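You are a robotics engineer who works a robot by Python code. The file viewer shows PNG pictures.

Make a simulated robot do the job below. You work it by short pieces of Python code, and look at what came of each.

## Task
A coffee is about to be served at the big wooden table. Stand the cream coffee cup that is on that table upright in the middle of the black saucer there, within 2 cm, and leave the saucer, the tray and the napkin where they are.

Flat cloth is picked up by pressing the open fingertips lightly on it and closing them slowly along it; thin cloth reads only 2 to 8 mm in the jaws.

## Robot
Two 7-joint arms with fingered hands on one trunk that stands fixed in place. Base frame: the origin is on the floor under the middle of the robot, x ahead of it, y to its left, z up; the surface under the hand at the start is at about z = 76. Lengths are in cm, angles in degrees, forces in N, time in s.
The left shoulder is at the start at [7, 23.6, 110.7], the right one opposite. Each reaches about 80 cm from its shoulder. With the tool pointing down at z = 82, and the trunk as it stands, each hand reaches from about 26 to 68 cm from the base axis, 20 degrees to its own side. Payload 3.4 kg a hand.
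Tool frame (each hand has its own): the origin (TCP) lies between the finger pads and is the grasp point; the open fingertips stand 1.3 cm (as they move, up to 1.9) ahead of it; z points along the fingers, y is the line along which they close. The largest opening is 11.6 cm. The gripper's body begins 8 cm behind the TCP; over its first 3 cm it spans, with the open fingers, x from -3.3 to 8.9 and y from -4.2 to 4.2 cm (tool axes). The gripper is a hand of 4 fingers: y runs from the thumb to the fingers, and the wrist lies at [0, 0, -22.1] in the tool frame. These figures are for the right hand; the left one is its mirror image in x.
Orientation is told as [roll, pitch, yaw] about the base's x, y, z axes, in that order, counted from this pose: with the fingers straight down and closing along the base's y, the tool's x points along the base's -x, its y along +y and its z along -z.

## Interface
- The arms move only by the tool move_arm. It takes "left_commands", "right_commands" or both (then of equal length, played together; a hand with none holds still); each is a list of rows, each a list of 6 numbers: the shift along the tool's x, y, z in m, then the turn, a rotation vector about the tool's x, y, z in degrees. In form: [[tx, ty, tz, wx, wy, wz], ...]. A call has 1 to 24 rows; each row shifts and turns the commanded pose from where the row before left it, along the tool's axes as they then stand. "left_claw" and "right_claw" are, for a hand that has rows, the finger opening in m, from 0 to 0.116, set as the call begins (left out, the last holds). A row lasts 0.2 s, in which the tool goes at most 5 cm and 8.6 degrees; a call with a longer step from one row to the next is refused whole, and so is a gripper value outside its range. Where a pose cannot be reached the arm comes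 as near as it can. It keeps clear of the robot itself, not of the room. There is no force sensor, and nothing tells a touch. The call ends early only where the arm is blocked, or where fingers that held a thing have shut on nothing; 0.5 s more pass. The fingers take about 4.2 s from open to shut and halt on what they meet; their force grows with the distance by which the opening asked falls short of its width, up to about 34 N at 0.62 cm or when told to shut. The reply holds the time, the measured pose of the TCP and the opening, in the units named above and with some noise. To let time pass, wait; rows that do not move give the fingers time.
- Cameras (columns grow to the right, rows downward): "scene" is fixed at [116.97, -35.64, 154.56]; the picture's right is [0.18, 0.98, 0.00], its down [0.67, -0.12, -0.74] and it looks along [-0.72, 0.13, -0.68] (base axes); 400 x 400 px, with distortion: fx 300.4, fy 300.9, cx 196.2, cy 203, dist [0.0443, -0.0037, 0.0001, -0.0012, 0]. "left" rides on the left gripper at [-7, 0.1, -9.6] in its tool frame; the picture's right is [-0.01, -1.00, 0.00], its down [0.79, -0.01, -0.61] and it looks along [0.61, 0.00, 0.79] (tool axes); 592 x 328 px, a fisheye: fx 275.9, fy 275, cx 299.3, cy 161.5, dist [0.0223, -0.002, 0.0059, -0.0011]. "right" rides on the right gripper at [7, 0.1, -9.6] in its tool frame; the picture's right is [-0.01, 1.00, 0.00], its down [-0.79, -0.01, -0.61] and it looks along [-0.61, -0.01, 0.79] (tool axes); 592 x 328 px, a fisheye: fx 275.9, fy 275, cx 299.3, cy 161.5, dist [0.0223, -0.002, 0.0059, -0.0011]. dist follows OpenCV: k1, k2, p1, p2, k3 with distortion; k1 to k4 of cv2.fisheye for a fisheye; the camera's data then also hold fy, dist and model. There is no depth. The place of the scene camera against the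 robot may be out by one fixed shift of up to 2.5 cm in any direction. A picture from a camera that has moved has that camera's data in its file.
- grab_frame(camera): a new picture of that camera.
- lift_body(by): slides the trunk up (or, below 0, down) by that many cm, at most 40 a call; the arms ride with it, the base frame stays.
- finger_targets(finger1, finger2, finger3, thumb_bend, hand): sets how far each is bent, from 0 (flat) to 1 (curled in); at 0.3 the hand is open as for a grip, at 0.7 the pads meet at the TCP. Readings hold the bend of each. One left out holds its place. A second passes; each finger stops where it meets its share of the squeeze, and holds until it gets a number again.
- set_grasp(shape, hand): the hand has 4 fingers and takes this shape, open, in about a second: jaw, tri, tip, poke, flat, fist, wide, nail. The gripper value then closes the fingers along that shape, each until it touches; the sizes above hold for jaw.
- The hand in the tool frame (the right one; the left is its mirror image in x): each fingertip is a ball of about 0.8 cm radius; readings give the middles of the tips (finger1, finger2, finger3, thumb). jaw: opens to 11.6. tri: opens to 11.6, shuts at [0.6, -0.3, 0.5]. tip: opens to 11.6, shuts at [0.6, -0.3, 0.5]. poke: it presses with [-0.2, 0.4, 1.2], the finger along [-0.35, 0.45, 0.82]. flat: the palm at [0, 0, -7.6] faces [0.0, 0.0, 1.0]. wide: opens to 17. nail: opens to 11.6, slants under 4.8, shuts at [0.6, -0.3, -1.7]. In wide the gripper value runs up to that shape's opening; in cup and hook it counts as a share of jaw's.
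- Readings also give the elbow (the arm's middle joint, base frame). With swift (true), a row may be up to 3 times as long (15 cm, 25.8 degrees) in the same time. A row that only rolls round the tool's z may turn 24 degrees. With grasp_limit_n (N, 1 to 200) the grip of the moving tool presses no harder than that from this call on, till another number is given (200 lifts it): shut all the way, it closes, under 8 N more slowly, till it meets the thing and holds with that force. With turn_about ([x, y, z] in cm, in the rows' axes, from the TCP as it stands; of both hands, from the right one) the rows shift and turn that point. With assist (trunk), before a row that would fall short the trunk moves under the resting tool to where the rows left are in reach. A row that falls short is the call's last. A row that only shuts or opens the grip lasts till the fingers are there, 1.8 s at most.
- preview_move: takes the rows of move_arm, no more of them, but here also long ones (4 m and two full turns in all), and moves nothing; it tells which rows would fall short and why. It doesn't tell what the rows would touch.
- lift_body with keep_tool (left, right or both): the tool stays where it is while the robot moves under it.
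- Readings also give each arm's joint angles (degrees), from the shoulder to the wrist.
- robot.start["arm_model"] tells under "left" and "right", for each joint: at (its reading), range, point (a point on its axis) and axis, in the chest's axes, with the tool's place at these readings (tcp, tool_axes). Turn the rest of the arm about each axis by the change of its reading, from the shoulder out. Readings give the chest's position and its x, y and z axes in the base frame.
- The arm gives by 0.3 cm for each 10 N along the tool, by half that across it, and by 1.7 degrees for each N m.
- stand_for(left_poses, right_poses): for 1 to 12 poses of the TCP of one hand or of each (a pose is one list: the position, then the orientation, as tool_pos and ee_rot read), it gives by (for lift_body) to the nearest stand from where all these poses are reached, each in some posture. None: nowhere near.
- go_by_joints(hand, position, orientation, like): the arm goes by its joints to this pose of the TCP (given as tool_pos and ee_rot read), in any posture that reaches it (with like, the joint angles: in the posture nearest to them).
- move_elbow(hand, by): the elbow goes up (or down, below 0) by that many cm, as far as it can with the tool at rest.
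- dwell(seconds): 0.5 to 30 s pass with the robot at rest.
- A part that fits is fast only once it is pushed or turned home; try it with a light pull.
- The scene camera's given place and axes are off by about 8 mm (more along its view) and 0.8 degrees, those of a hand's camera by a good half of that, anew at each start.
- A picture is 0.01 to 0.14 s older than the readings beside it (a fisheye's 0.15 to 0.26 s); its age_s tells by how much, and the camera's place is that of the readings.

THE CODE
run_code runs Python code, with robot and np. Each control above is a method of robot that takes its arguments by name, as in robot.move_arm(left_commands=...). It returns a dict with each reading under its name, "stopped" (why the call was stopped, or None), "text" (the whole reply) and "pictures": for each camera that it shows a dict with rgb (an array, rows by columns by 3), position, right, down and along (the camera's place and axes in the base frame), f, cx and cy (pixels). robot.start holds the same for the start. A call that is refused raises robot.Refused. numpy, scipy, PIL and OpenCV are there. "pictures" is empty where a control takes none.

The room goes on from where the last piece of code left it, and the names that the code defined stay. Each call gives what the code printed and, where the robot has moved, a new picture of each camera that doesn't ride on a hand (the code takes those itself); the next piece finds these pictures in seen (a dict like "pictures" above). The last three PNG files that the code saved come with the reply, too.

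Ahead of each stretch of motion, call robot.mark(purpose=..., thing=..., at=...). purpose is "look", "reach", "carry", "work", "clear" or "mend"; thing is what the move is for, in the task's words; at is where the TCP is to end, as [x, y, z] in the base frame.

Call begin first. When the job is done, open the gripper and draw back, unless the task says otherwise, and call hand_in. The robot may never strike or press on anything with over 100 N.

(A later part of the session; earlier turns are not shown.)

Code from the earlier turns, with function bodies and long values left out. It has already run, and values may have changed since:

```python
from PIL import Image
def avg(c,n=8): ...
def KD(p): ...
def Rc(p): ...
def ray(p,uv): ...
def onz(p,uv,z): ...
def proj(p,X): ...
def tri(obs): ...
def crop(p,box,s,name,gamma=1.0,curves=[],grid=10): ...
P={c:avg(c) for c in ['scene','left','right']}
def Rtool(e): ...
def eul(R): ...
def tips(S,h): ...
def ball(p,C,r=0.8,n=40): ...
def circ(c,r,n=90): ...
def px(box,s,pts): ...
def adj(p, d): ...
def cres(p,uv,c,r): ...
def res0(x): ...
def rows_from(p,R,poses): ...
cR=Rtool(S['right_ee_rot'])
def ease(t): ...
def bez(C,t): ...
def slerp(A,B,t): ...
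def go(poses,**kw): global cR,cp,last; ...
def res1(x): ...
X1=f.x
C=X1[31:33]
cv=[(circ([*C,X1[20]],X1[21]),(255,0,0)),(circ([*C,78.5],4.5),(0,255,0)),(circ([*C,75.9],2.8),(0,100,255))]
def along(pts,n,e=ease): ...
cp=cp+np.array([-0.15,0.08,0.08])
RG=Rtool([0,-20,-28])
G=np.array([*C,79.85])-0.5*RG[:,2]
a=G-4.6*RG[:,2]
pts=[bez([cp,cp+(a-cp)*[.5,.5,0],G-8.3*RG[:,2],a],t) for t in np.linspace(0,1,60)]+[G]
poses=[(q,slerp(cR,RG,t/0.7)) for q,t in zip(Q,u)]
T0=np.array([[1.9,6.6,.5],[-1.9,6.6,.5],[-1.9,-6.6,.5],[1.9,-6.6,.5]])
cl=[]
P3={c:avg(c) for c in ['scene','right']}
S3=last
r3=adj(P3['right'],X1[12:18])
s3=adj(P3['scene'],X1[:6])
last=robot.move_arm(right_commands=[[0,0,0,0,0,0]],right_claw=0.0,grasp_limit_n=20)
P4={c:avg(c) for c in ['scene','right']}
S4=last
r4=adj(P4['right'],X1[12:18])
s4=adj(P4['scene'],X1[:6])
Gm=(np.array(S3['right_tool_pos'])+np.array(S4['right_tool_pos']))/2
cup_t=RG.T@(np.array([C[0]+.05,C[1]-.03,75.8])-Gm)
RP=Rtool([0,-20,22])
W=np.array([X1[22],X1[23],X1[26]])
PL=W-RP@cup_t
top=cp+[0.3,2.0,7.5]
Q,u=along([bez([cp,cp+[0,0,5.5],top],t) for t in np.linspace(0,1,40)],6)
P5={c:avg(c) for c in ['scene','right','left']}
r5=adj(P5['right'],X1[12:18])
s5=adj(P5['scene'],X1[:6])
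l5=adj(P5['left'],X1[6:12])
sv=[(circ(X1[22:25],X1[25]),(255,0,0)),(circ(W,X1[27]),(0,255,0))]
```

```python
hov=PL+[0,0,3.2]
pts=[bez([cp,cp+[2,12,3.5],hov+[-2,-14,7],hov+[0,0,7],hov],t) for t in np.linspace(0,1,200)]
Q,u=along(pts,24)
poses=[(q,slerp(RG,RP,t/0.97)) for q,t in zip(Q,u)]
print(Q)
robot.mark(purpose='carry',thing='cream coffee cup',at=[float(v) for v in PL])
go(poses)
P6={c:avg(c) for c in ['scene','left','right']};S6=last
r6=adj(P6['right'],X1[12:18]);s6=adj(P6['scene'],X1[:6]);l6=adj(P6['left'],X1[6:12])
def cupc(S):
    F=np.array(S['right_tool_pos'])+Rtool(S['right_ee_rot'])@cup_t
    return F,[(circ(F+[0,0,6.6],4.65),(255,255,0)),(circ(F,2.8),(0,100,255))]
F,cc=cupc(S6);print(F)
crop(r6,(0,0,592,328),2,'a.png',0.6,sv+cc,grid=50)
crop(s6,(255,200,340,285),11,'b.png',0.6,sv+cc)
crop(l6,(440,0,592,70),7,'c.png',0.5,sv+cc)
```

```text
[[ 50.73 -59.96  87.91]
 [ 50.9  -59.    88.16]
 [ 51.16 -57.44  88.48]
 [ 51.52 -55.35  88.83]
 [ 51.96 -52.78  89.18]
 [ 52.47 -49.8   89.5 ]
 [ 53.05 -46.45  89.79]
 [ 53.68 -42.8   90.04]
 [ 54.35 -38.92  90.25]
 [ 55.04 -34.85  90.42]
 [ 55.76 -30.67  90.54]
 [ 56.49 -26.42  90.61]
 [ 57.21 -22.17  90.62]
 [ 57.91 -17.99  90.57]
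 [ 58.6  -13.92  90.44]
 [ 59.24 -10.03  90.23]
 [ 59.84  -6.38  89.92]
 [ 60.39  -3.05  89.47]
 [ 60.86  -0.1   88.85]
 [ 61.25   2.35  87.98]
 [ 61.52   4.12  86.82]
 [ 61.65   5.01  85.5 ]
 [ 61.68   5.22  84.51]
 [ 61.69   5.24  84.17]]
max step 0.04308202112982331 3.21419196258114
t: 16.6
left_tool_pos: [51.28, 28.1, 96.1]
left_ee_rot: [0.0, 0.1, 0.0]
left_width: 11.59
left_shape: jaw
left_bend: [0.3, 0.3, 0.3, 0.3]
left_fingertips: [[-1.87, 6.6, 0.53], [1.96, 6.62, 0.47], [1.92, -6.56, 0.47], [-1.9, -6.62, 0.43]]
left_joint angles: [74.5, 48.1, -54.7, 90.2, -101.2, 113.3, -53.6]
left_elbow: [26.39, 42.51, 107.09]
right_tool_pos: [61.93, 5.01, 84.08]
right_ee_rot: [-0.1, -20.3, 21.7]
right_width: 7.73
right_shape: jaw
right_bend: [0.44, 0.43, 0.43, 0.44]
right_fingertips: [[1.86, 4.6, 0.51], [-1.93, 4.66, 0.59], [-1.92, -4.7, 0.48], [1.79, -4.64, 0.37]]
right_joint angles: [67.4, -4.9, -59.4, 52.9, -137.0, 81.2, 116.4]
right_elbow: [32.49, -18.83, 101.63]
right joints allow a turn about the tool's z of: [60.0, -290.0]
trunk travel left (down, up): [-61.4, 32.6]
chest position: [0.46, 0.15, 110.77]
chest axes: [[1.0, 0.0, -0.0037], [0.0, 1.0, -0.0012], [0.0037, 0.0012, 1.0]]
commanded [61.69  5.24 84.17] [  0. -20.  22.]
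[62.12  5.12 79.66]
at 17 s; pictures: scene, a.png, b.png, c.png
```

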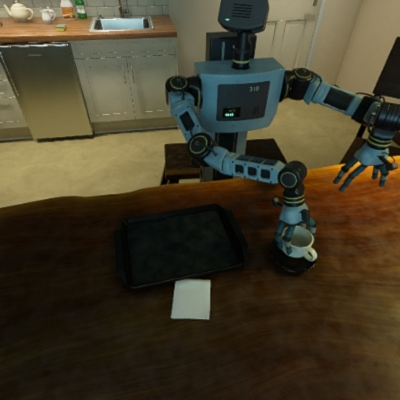

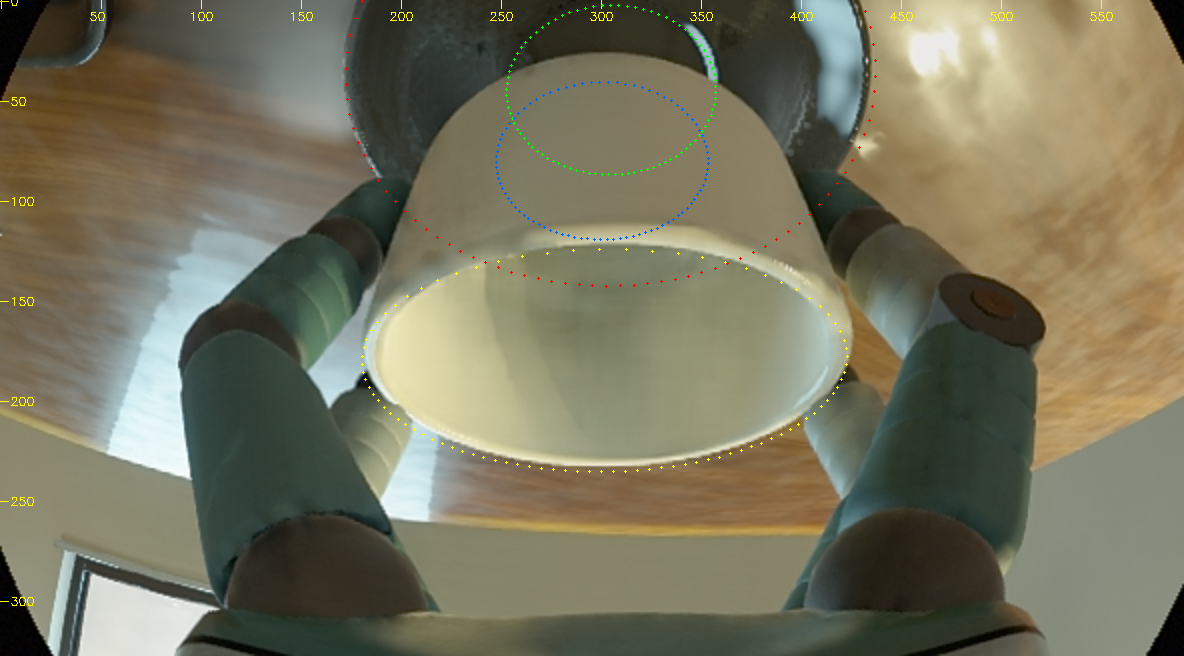

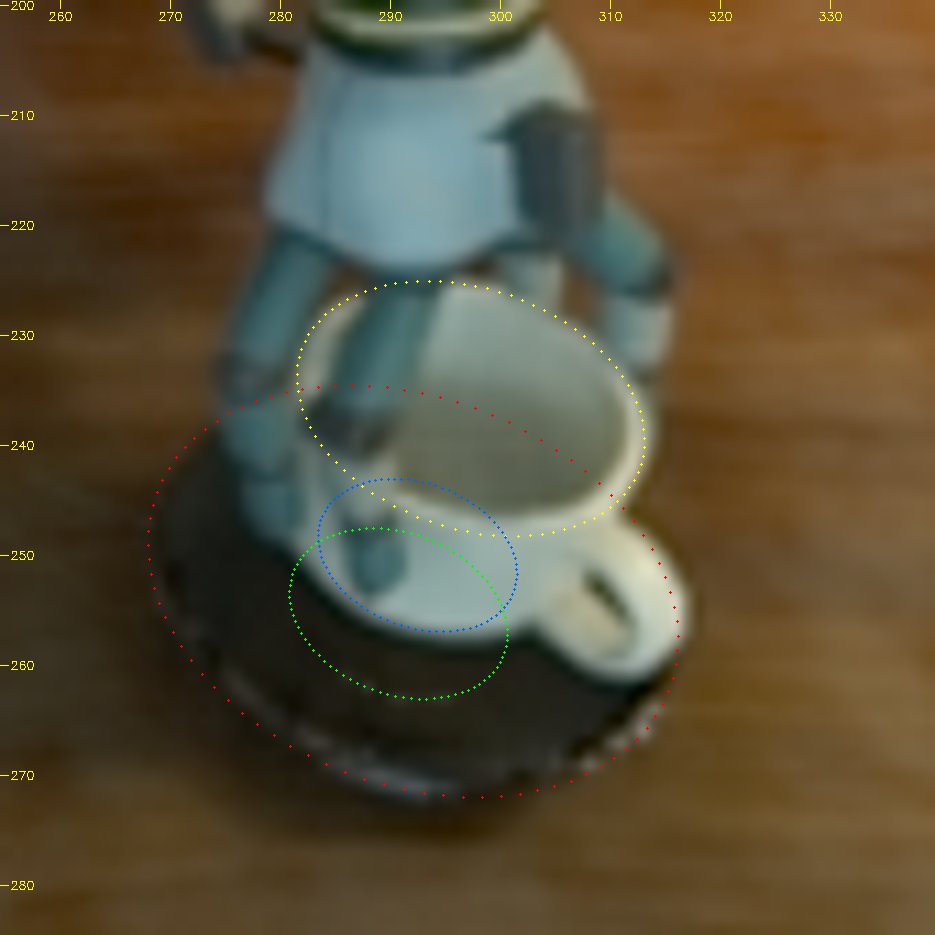

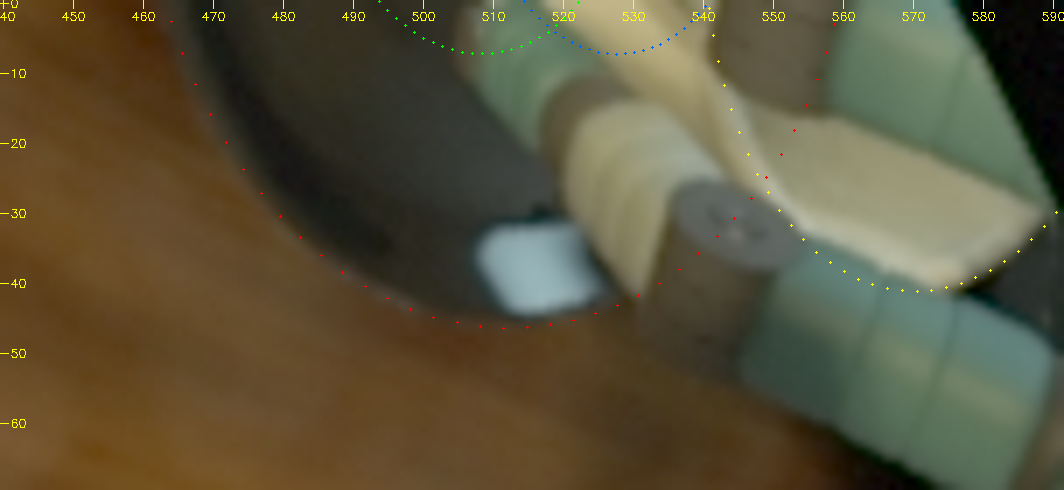

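```python
end=cp+[-0.2,0.17,-3.25]
Q,u=along([bez([cp,cp+[-0.2,0.17,-1.2],end],t) for t in np.linspace(0,1,30)],7,e=lambda t:1-(1-t)**2*(1+0.8*t))
robot.mark(purpose='carry',thing='cream coffee cup',at=[float(v) for v in PL])
go([(q,RP) for q in Q])
P7={c:avg(c) for c in ['scene','left','right']};S7=last
r7=adj(P7['right'],X1[12:18]);s7=adj(P7['scene'],X1[:6]);l7=adj(P7['left'],X1[6:12])
F,cc=cupc(S7);print(F,'camera moved',P7['right']['position']-P6['right']['position'])
crop(r7,(0,0,592,328),2,'a.png',0.6,sv,grid=50)
crop(s7,(255,200,340,285),11,'b.png',0.6,sv+cc)
def edges(p):
    g=p['rgb'].mean(2)[:,295:310].mean(1);d=np.abs(np.diff(g));o=[]
    for a,b in [(15,40),(115,135),(226,245)]:
        i=a+np.argmax(d[a:b]);w=d[i-1:i+2];o.append(i+(w@[-1,0,1])/w.sum())
    return np.array(o)
for q in [P3,P4,P5,P6,P7]: print(edges(q['right']))
```

```text
max step 0.006265361940798983 7.732264815504873e-15
t: 18.3
left_tool_pos: [51.28, 28.11, 96.1]
left_ee_rot: [0.0, 0.1, 0.0]
left_width: 11.59
left_shape: jaw
left_bend: [0.3, 0.3, 0.3, 0.3]
left_fingertips: [[-1.87, 6.6, 0.53], [1.96, 6.62, 0.47], [1.92, -6.56, 0.47], [-1.9, -6.62, 0.43]]
left_joint angles: [74.5, 48.1, -54.7, 90.2, -101.2, 113.3, -53.6]
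left_elbow: [26.39, 42.51, 107.09]
right_tool_pos: [61.72, 5.34, 81.02]
right_ee_rot: [-0.1, -20.3, 21.7]
right_width: 7.73
right_shape: jaw
right_bend: [0.44, 0.43, 0.43, 0.44]
right_fingertips: [[1.86, 4.6, 0.51], [-1.93, 4.66, 0.59], [-1.92, -4.7, 0.48], [1.79, -4.64, 0.37]]
right_joint angles: [65.0, -5.5, -60.9, 50.7, -138.1, 77.4, 116.4]
right_elbow: [31.89, -18.58, 100.22]
right joints allow a turn about the tool's z of: [60.0, -290.0]
trunk travel left (down, up): [-61.4, 32.6]
chest position: [0.46, 0.15, 110.77]
chest axes: [[1.0, 0.0, -0.0037], [0.0, 1.0, -0.0013], [0.0037, 0.0013, 1.0]]
commanded [61.49  5.41 80.92] [  0. -20.  22.]
[61.91  5.45 76.6 ] camera moved [-0.2   0.09 -2.99]
[ 24.12 117.91 229.04]
[ 25.44 121.57 231.95]
[ 25.38 120.91 231.92]
[ 25.42 120.82 232.  ]
[ 25.43 120.81 231.99]
at 18 s; pictures: scene, a.png, b.png
```

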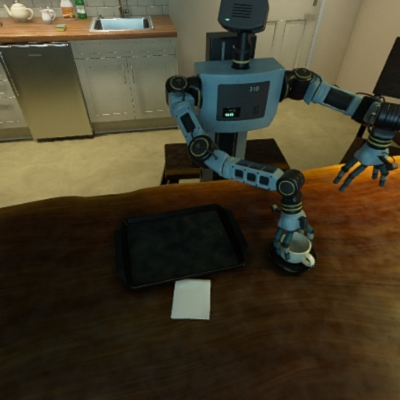

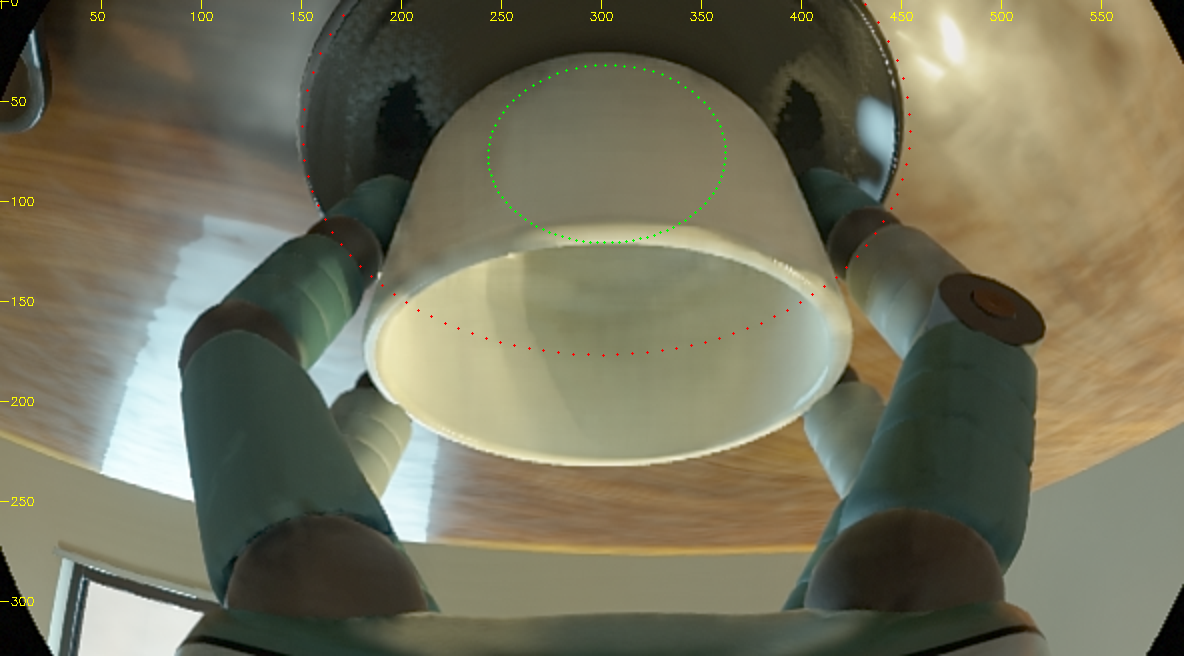

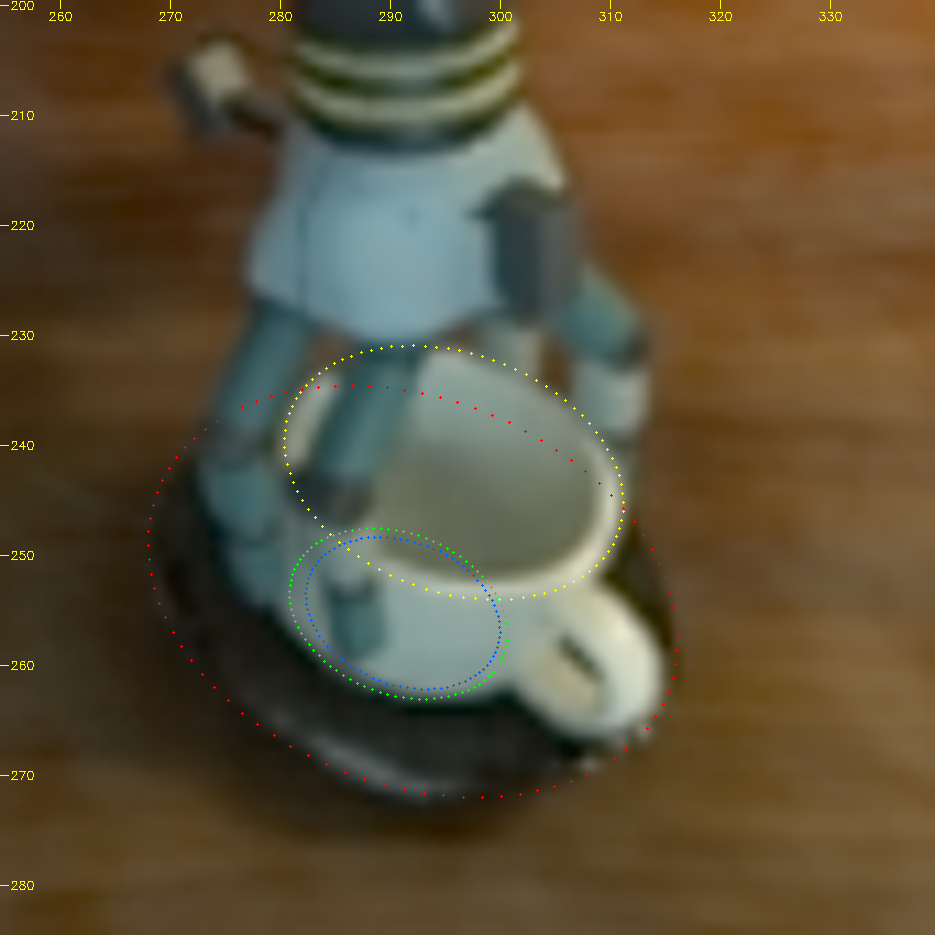

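```python
go([(cp+[0,0,-0.2],RP),(cp+[0,0,-0.35],RP)])
P8={c:avg(c) for c in ['scene','left','right']};S8=last
F,cc=cupc(S8);print(F,'camera moved',P8['right']['position']-P7['right']['position'])
for q in [P7,P8]: print(edges(q['right']))
r8=adj(P8['right'],X1[12:18])
crop(r8,(0,0,592,328),2,'a.png',0.6,sv,grid=50)
d=P8['right']['rgb']-P7['right']['rgb']
Image.fromarray(np.clip(128+d*4,0,255).astype(np.uint8)).resize((1184,656)).save('b.png')
```

```text
max step 0.0020000000000000282 0.0
t: 19.1
left_tool_pos: [51.26, 28.06, 96.18]
left_ee_rot: [0.0, 0.1, 0.0]
left_width: 11.59
left_shape: jaw
left_bend: [0.3, 0.3, 0.3, 0.3]
left_fingertips: [[-1.87, 6.6, 0.53], [1.96, 6.62, 0.47], [1.92, -6.56, 0.47], [-1.9, -6.62, 0.43]]
left_joint angles: [74.5, 48.1, -54.7, 90.1, -101.2, 113.3, -53.6]
left_elbow: [26.39, 42.51, 107.09]
right_tool_pos: [61.57, 5.27, 80.61]
right_ee_rot: [-0.1, -20.3, 21.7]
right_width: 7.72
right_shape: jaw
right_bend: [0.44, 0.43, 0.43, 0.44]
right_fingertips: [[1.86, 4.6, 0.51], [-1.93, 4.66, 0.59], [-1.92, -4.7, 0.48], [1.79, -4.64, 0.37]]
right_joint angles: [64.9, -5.5, -61.0, 50.5, -138.1, 77.1, 116.2]
right_elbow: [31.89, -18.58, 100.22]
right joints allow a turn about the tool's z of: [60.0, -290.0]
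trunk travel left (down, up): [-61.4, 32.6]
chest position: [0.3, 0.15, 110.74]
chest axes: [[1.0, 0.0001, -0.0028], [-0.0001, 1.0, -0.0014], [0.0028, 0.0014, 1.0]]
commanded [61.49  5.41 80.57] [  0. -20.  22.]
[61.76  5.38 76.19] camera moved [ 0.    0.21 -0.26]
[ 25.43 120.81 231.99]
[ 25.52 121.61 232.  ]
at 19 s; pictures: scene, a.png, b.png
```

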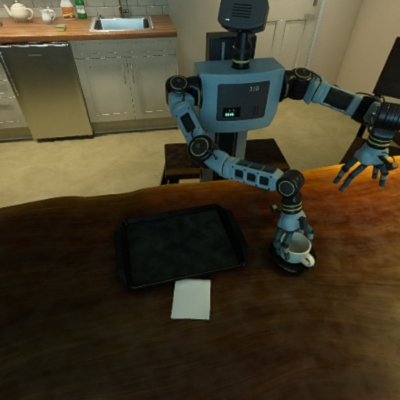

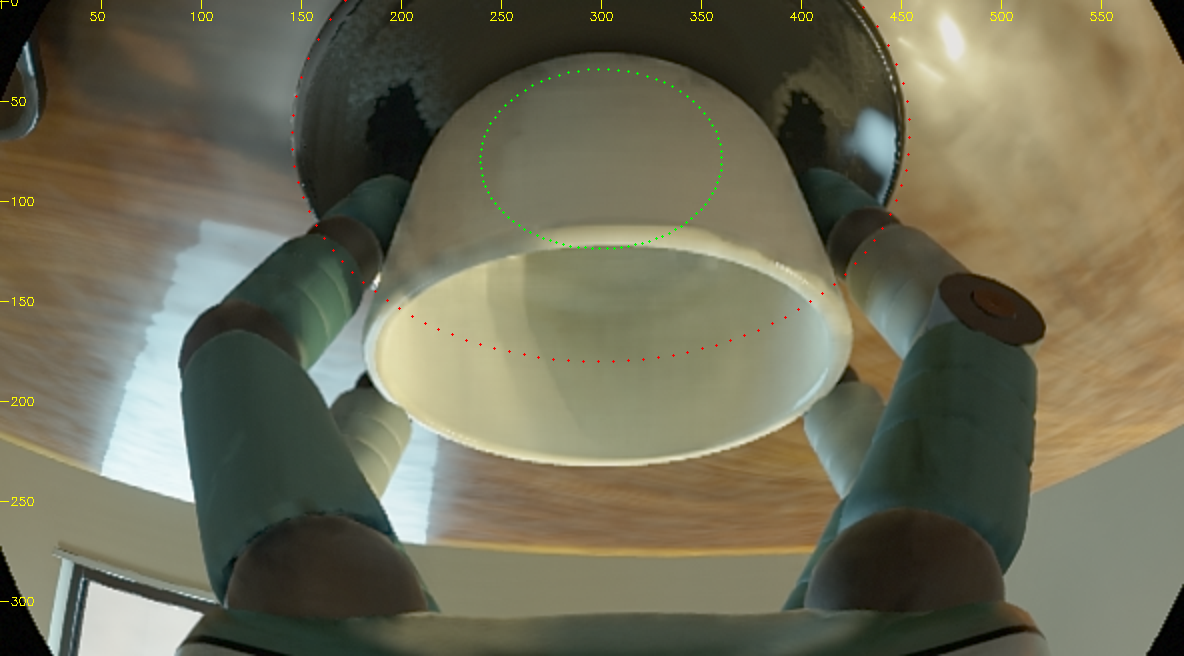

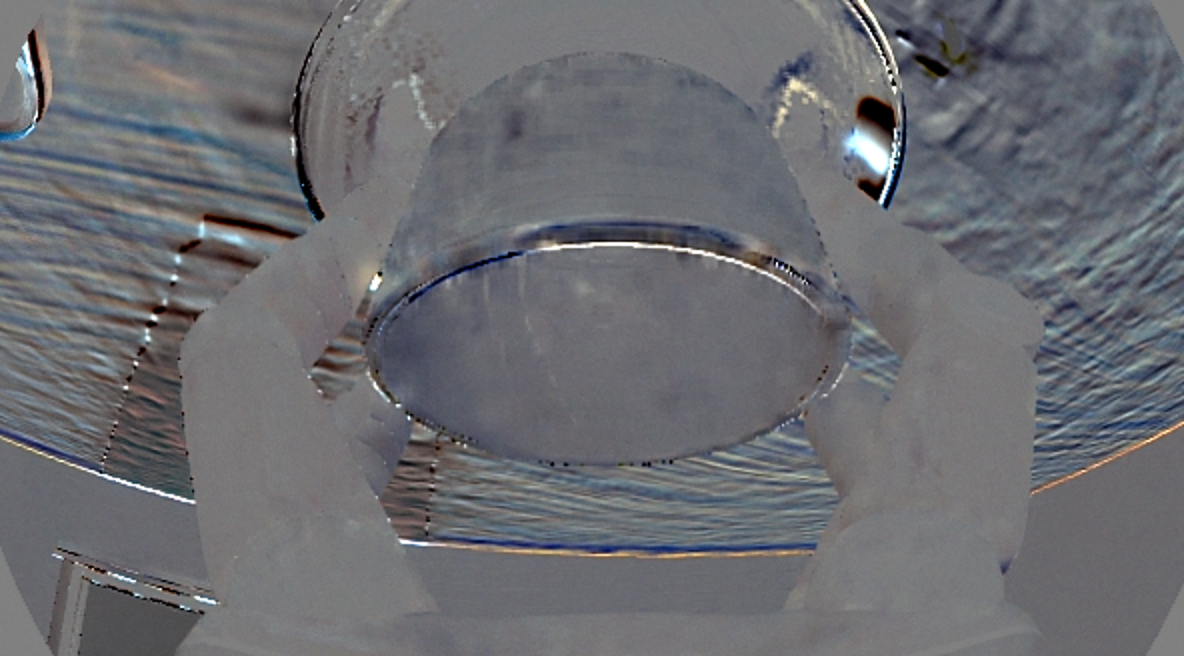

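```python
out=cp-17*RP[:,2]+[-2,-2,0]
robot.mark(purpose='clear',thing='cream coffee cup',at=[float(v) for v in out])
last=robot.move_arm(right_commands=[[0,0,0,0,0,0]],right_claw=0.116)
print(last['right_width'],last['right_fingertips'],last['right_tool_pos'],last['stopped'])
assert last['right_width']>11
Q,u=along([bez([cp,cp-12*RP[:,2],out],t) for t in np.linspace(0,1,40)],10)
go([(q,RP) for q in Q])
P9={c:avg(c) for c in ['scene','left','right']};S9=last
r9=adj(P9['right'],X1[12:18]);s9=adj(P9['scene'],X1[:6]);l9=adj(P9['left'],X1[6:12])
cc=[(circ(W+[0,0,6.5],4.65),(255,255,0))]
crop(r9,(0,0,592,328),2,'a.png',0.6,sv[:1]+cc,grid=50)
crop(s9,(255,200,340,285),11,'b.png',0.6,sv[:1]+cc)
d=np.abs(P9['scene']['rgb']-P['scene']['rgb'])
Image.fromarray(np.clip(d*5,0,255).astype(np.uint8)).resize((800,800)).save('c.png')
```

```text
11.57 [[1.91, 6.57, 0.49], [-1.87, 6.68, 0.46], [-1.91, -6.57, 0.5], [1.8, -6.54, 0.47]] [61.58, 5.27, 80.48] None
max step 0.026954126946976936 0.0
t: 22.9
left_tool_pos: [51.31, 28.05, 96.18]
left_ee_rot: [0.0, 0.1, 0.0]
left_width: 11.59
left_shape: jaw
left_bend: [0.3, 0.3, 0.3, 0.3]
left_fingertips: [[-1.87, 6.6, 0.53], [1.96, 6.62, 0.47], [1.92, -6.56, 0.47], [-1.9, -6.62, 0.43]]
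left_joint angles: [74.6, 48.1, -54.6, 90.0, -101.2, 113.3, -53.7]
left_elbow: [26.39, 42.51, 107.09]
right_tool_pos: [54.27, 1.18, 96.52]
right_ee_rot: [-0.1, -20.4, 21.7]
right_width: 11.57
right_shape: jaw
right_bend: [0.3, 0.3, 0.3, 0.3]
right_fingertips: [[1.91, 6.57, 0.49], [-1.87, 6.54, 0.52], [-1.91, -6.57, 0.5], [1.8, -6.54, 0.47]]
right_joint angles: [73.4, 9.9, -57.2, 86.9, -125.1, 102.3, 130.3]
right_elbow: [33.82, -26.02, 104.48]
right joints allow a turn about the tool's z of: [50.0, -310.0]
trunk travel left (down, up): [-61.4, 32.6]
chest position: [0.27, 0.11, 110.66]
chest axes: [[1.0, 0.0, -0.0032], [0.0, 1.0, -0.0009], [0.0032, 0.0009, 1.0]]
commanded [54.09  1.23 96.54] [  0. -20.  22.]
at 23 s; pictures: scene, a.png, b.png, c.png
```

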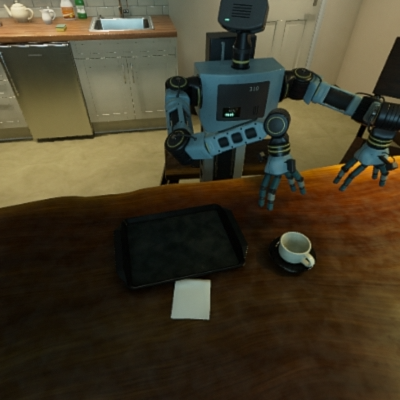

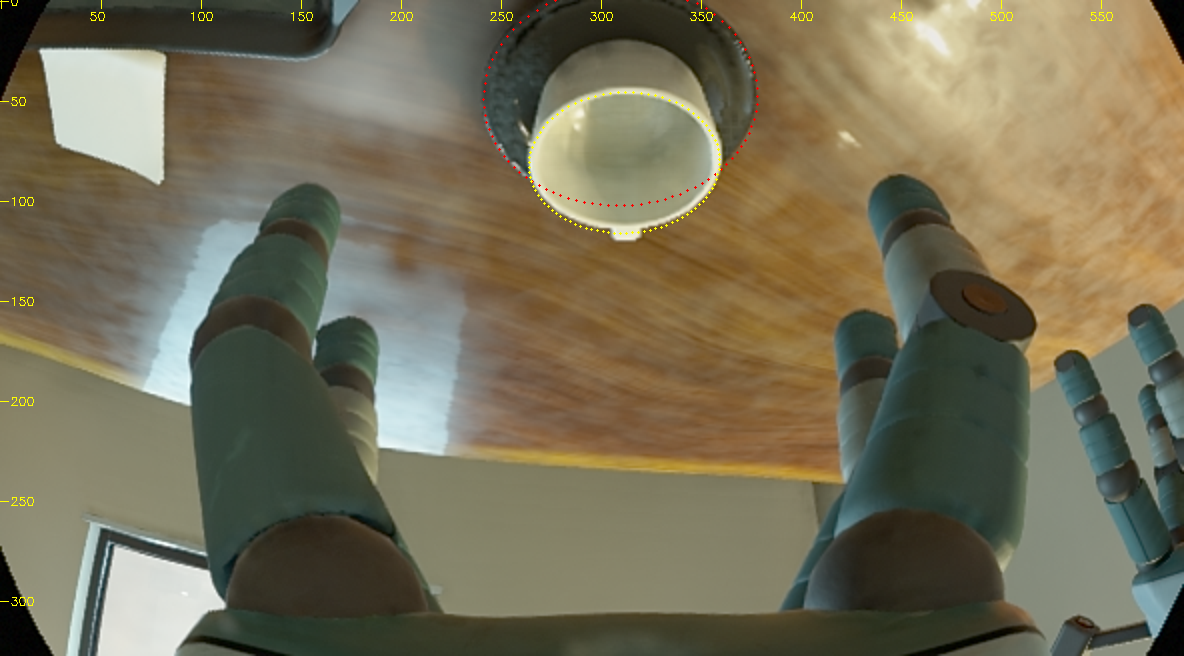

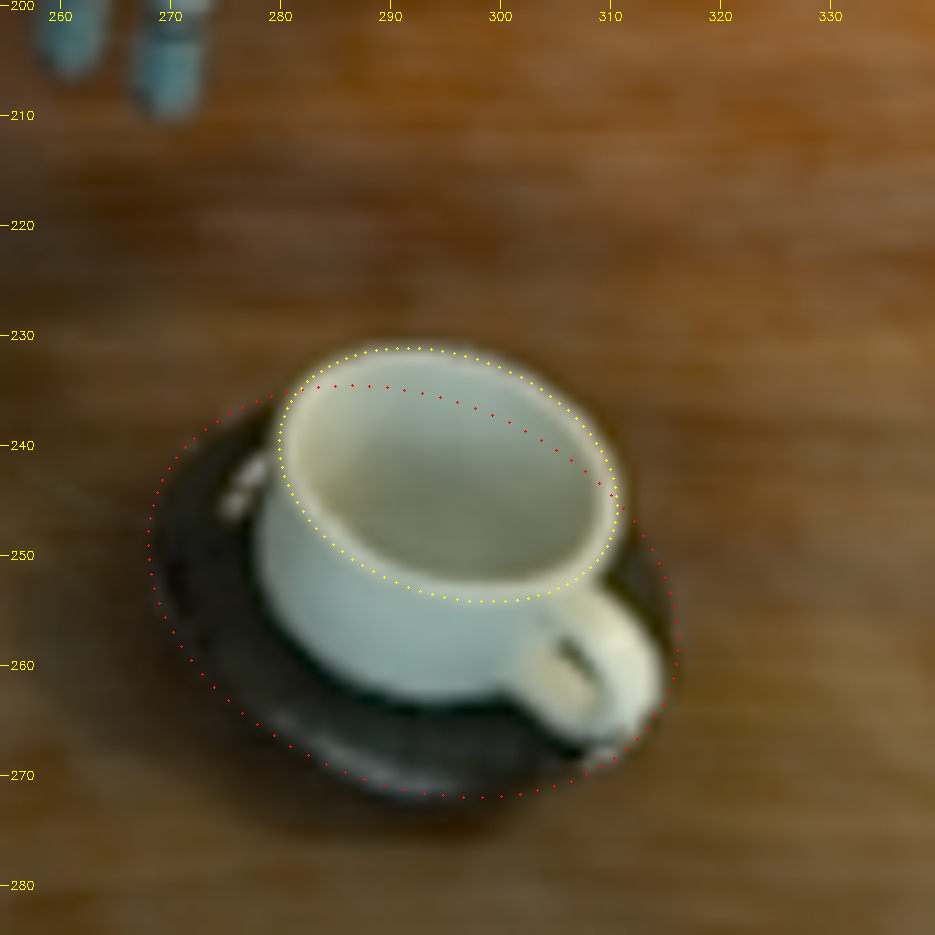

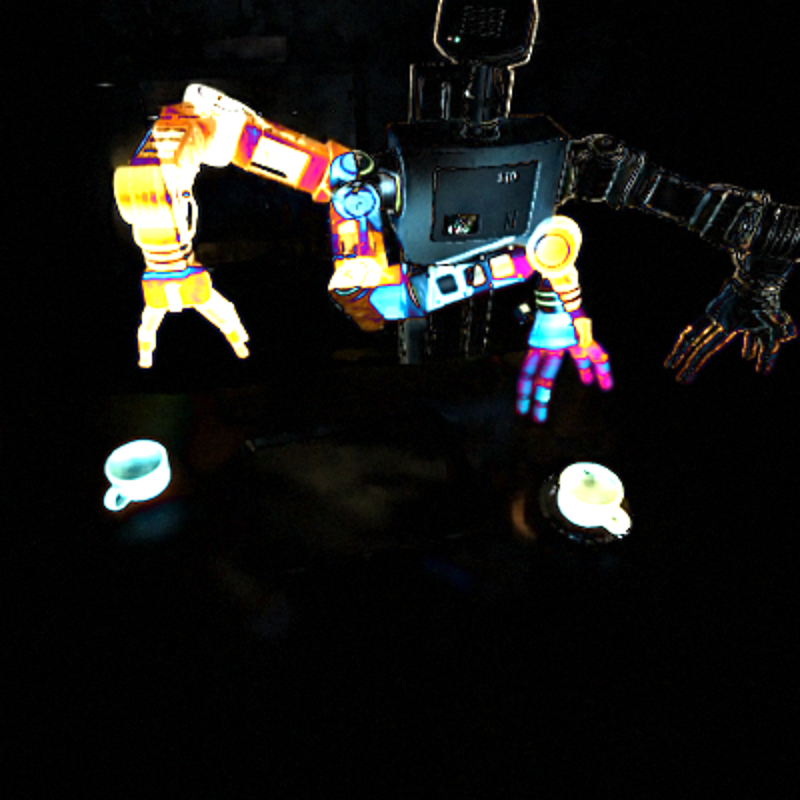

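Request:
hand_in()

```text
Handed in.
```

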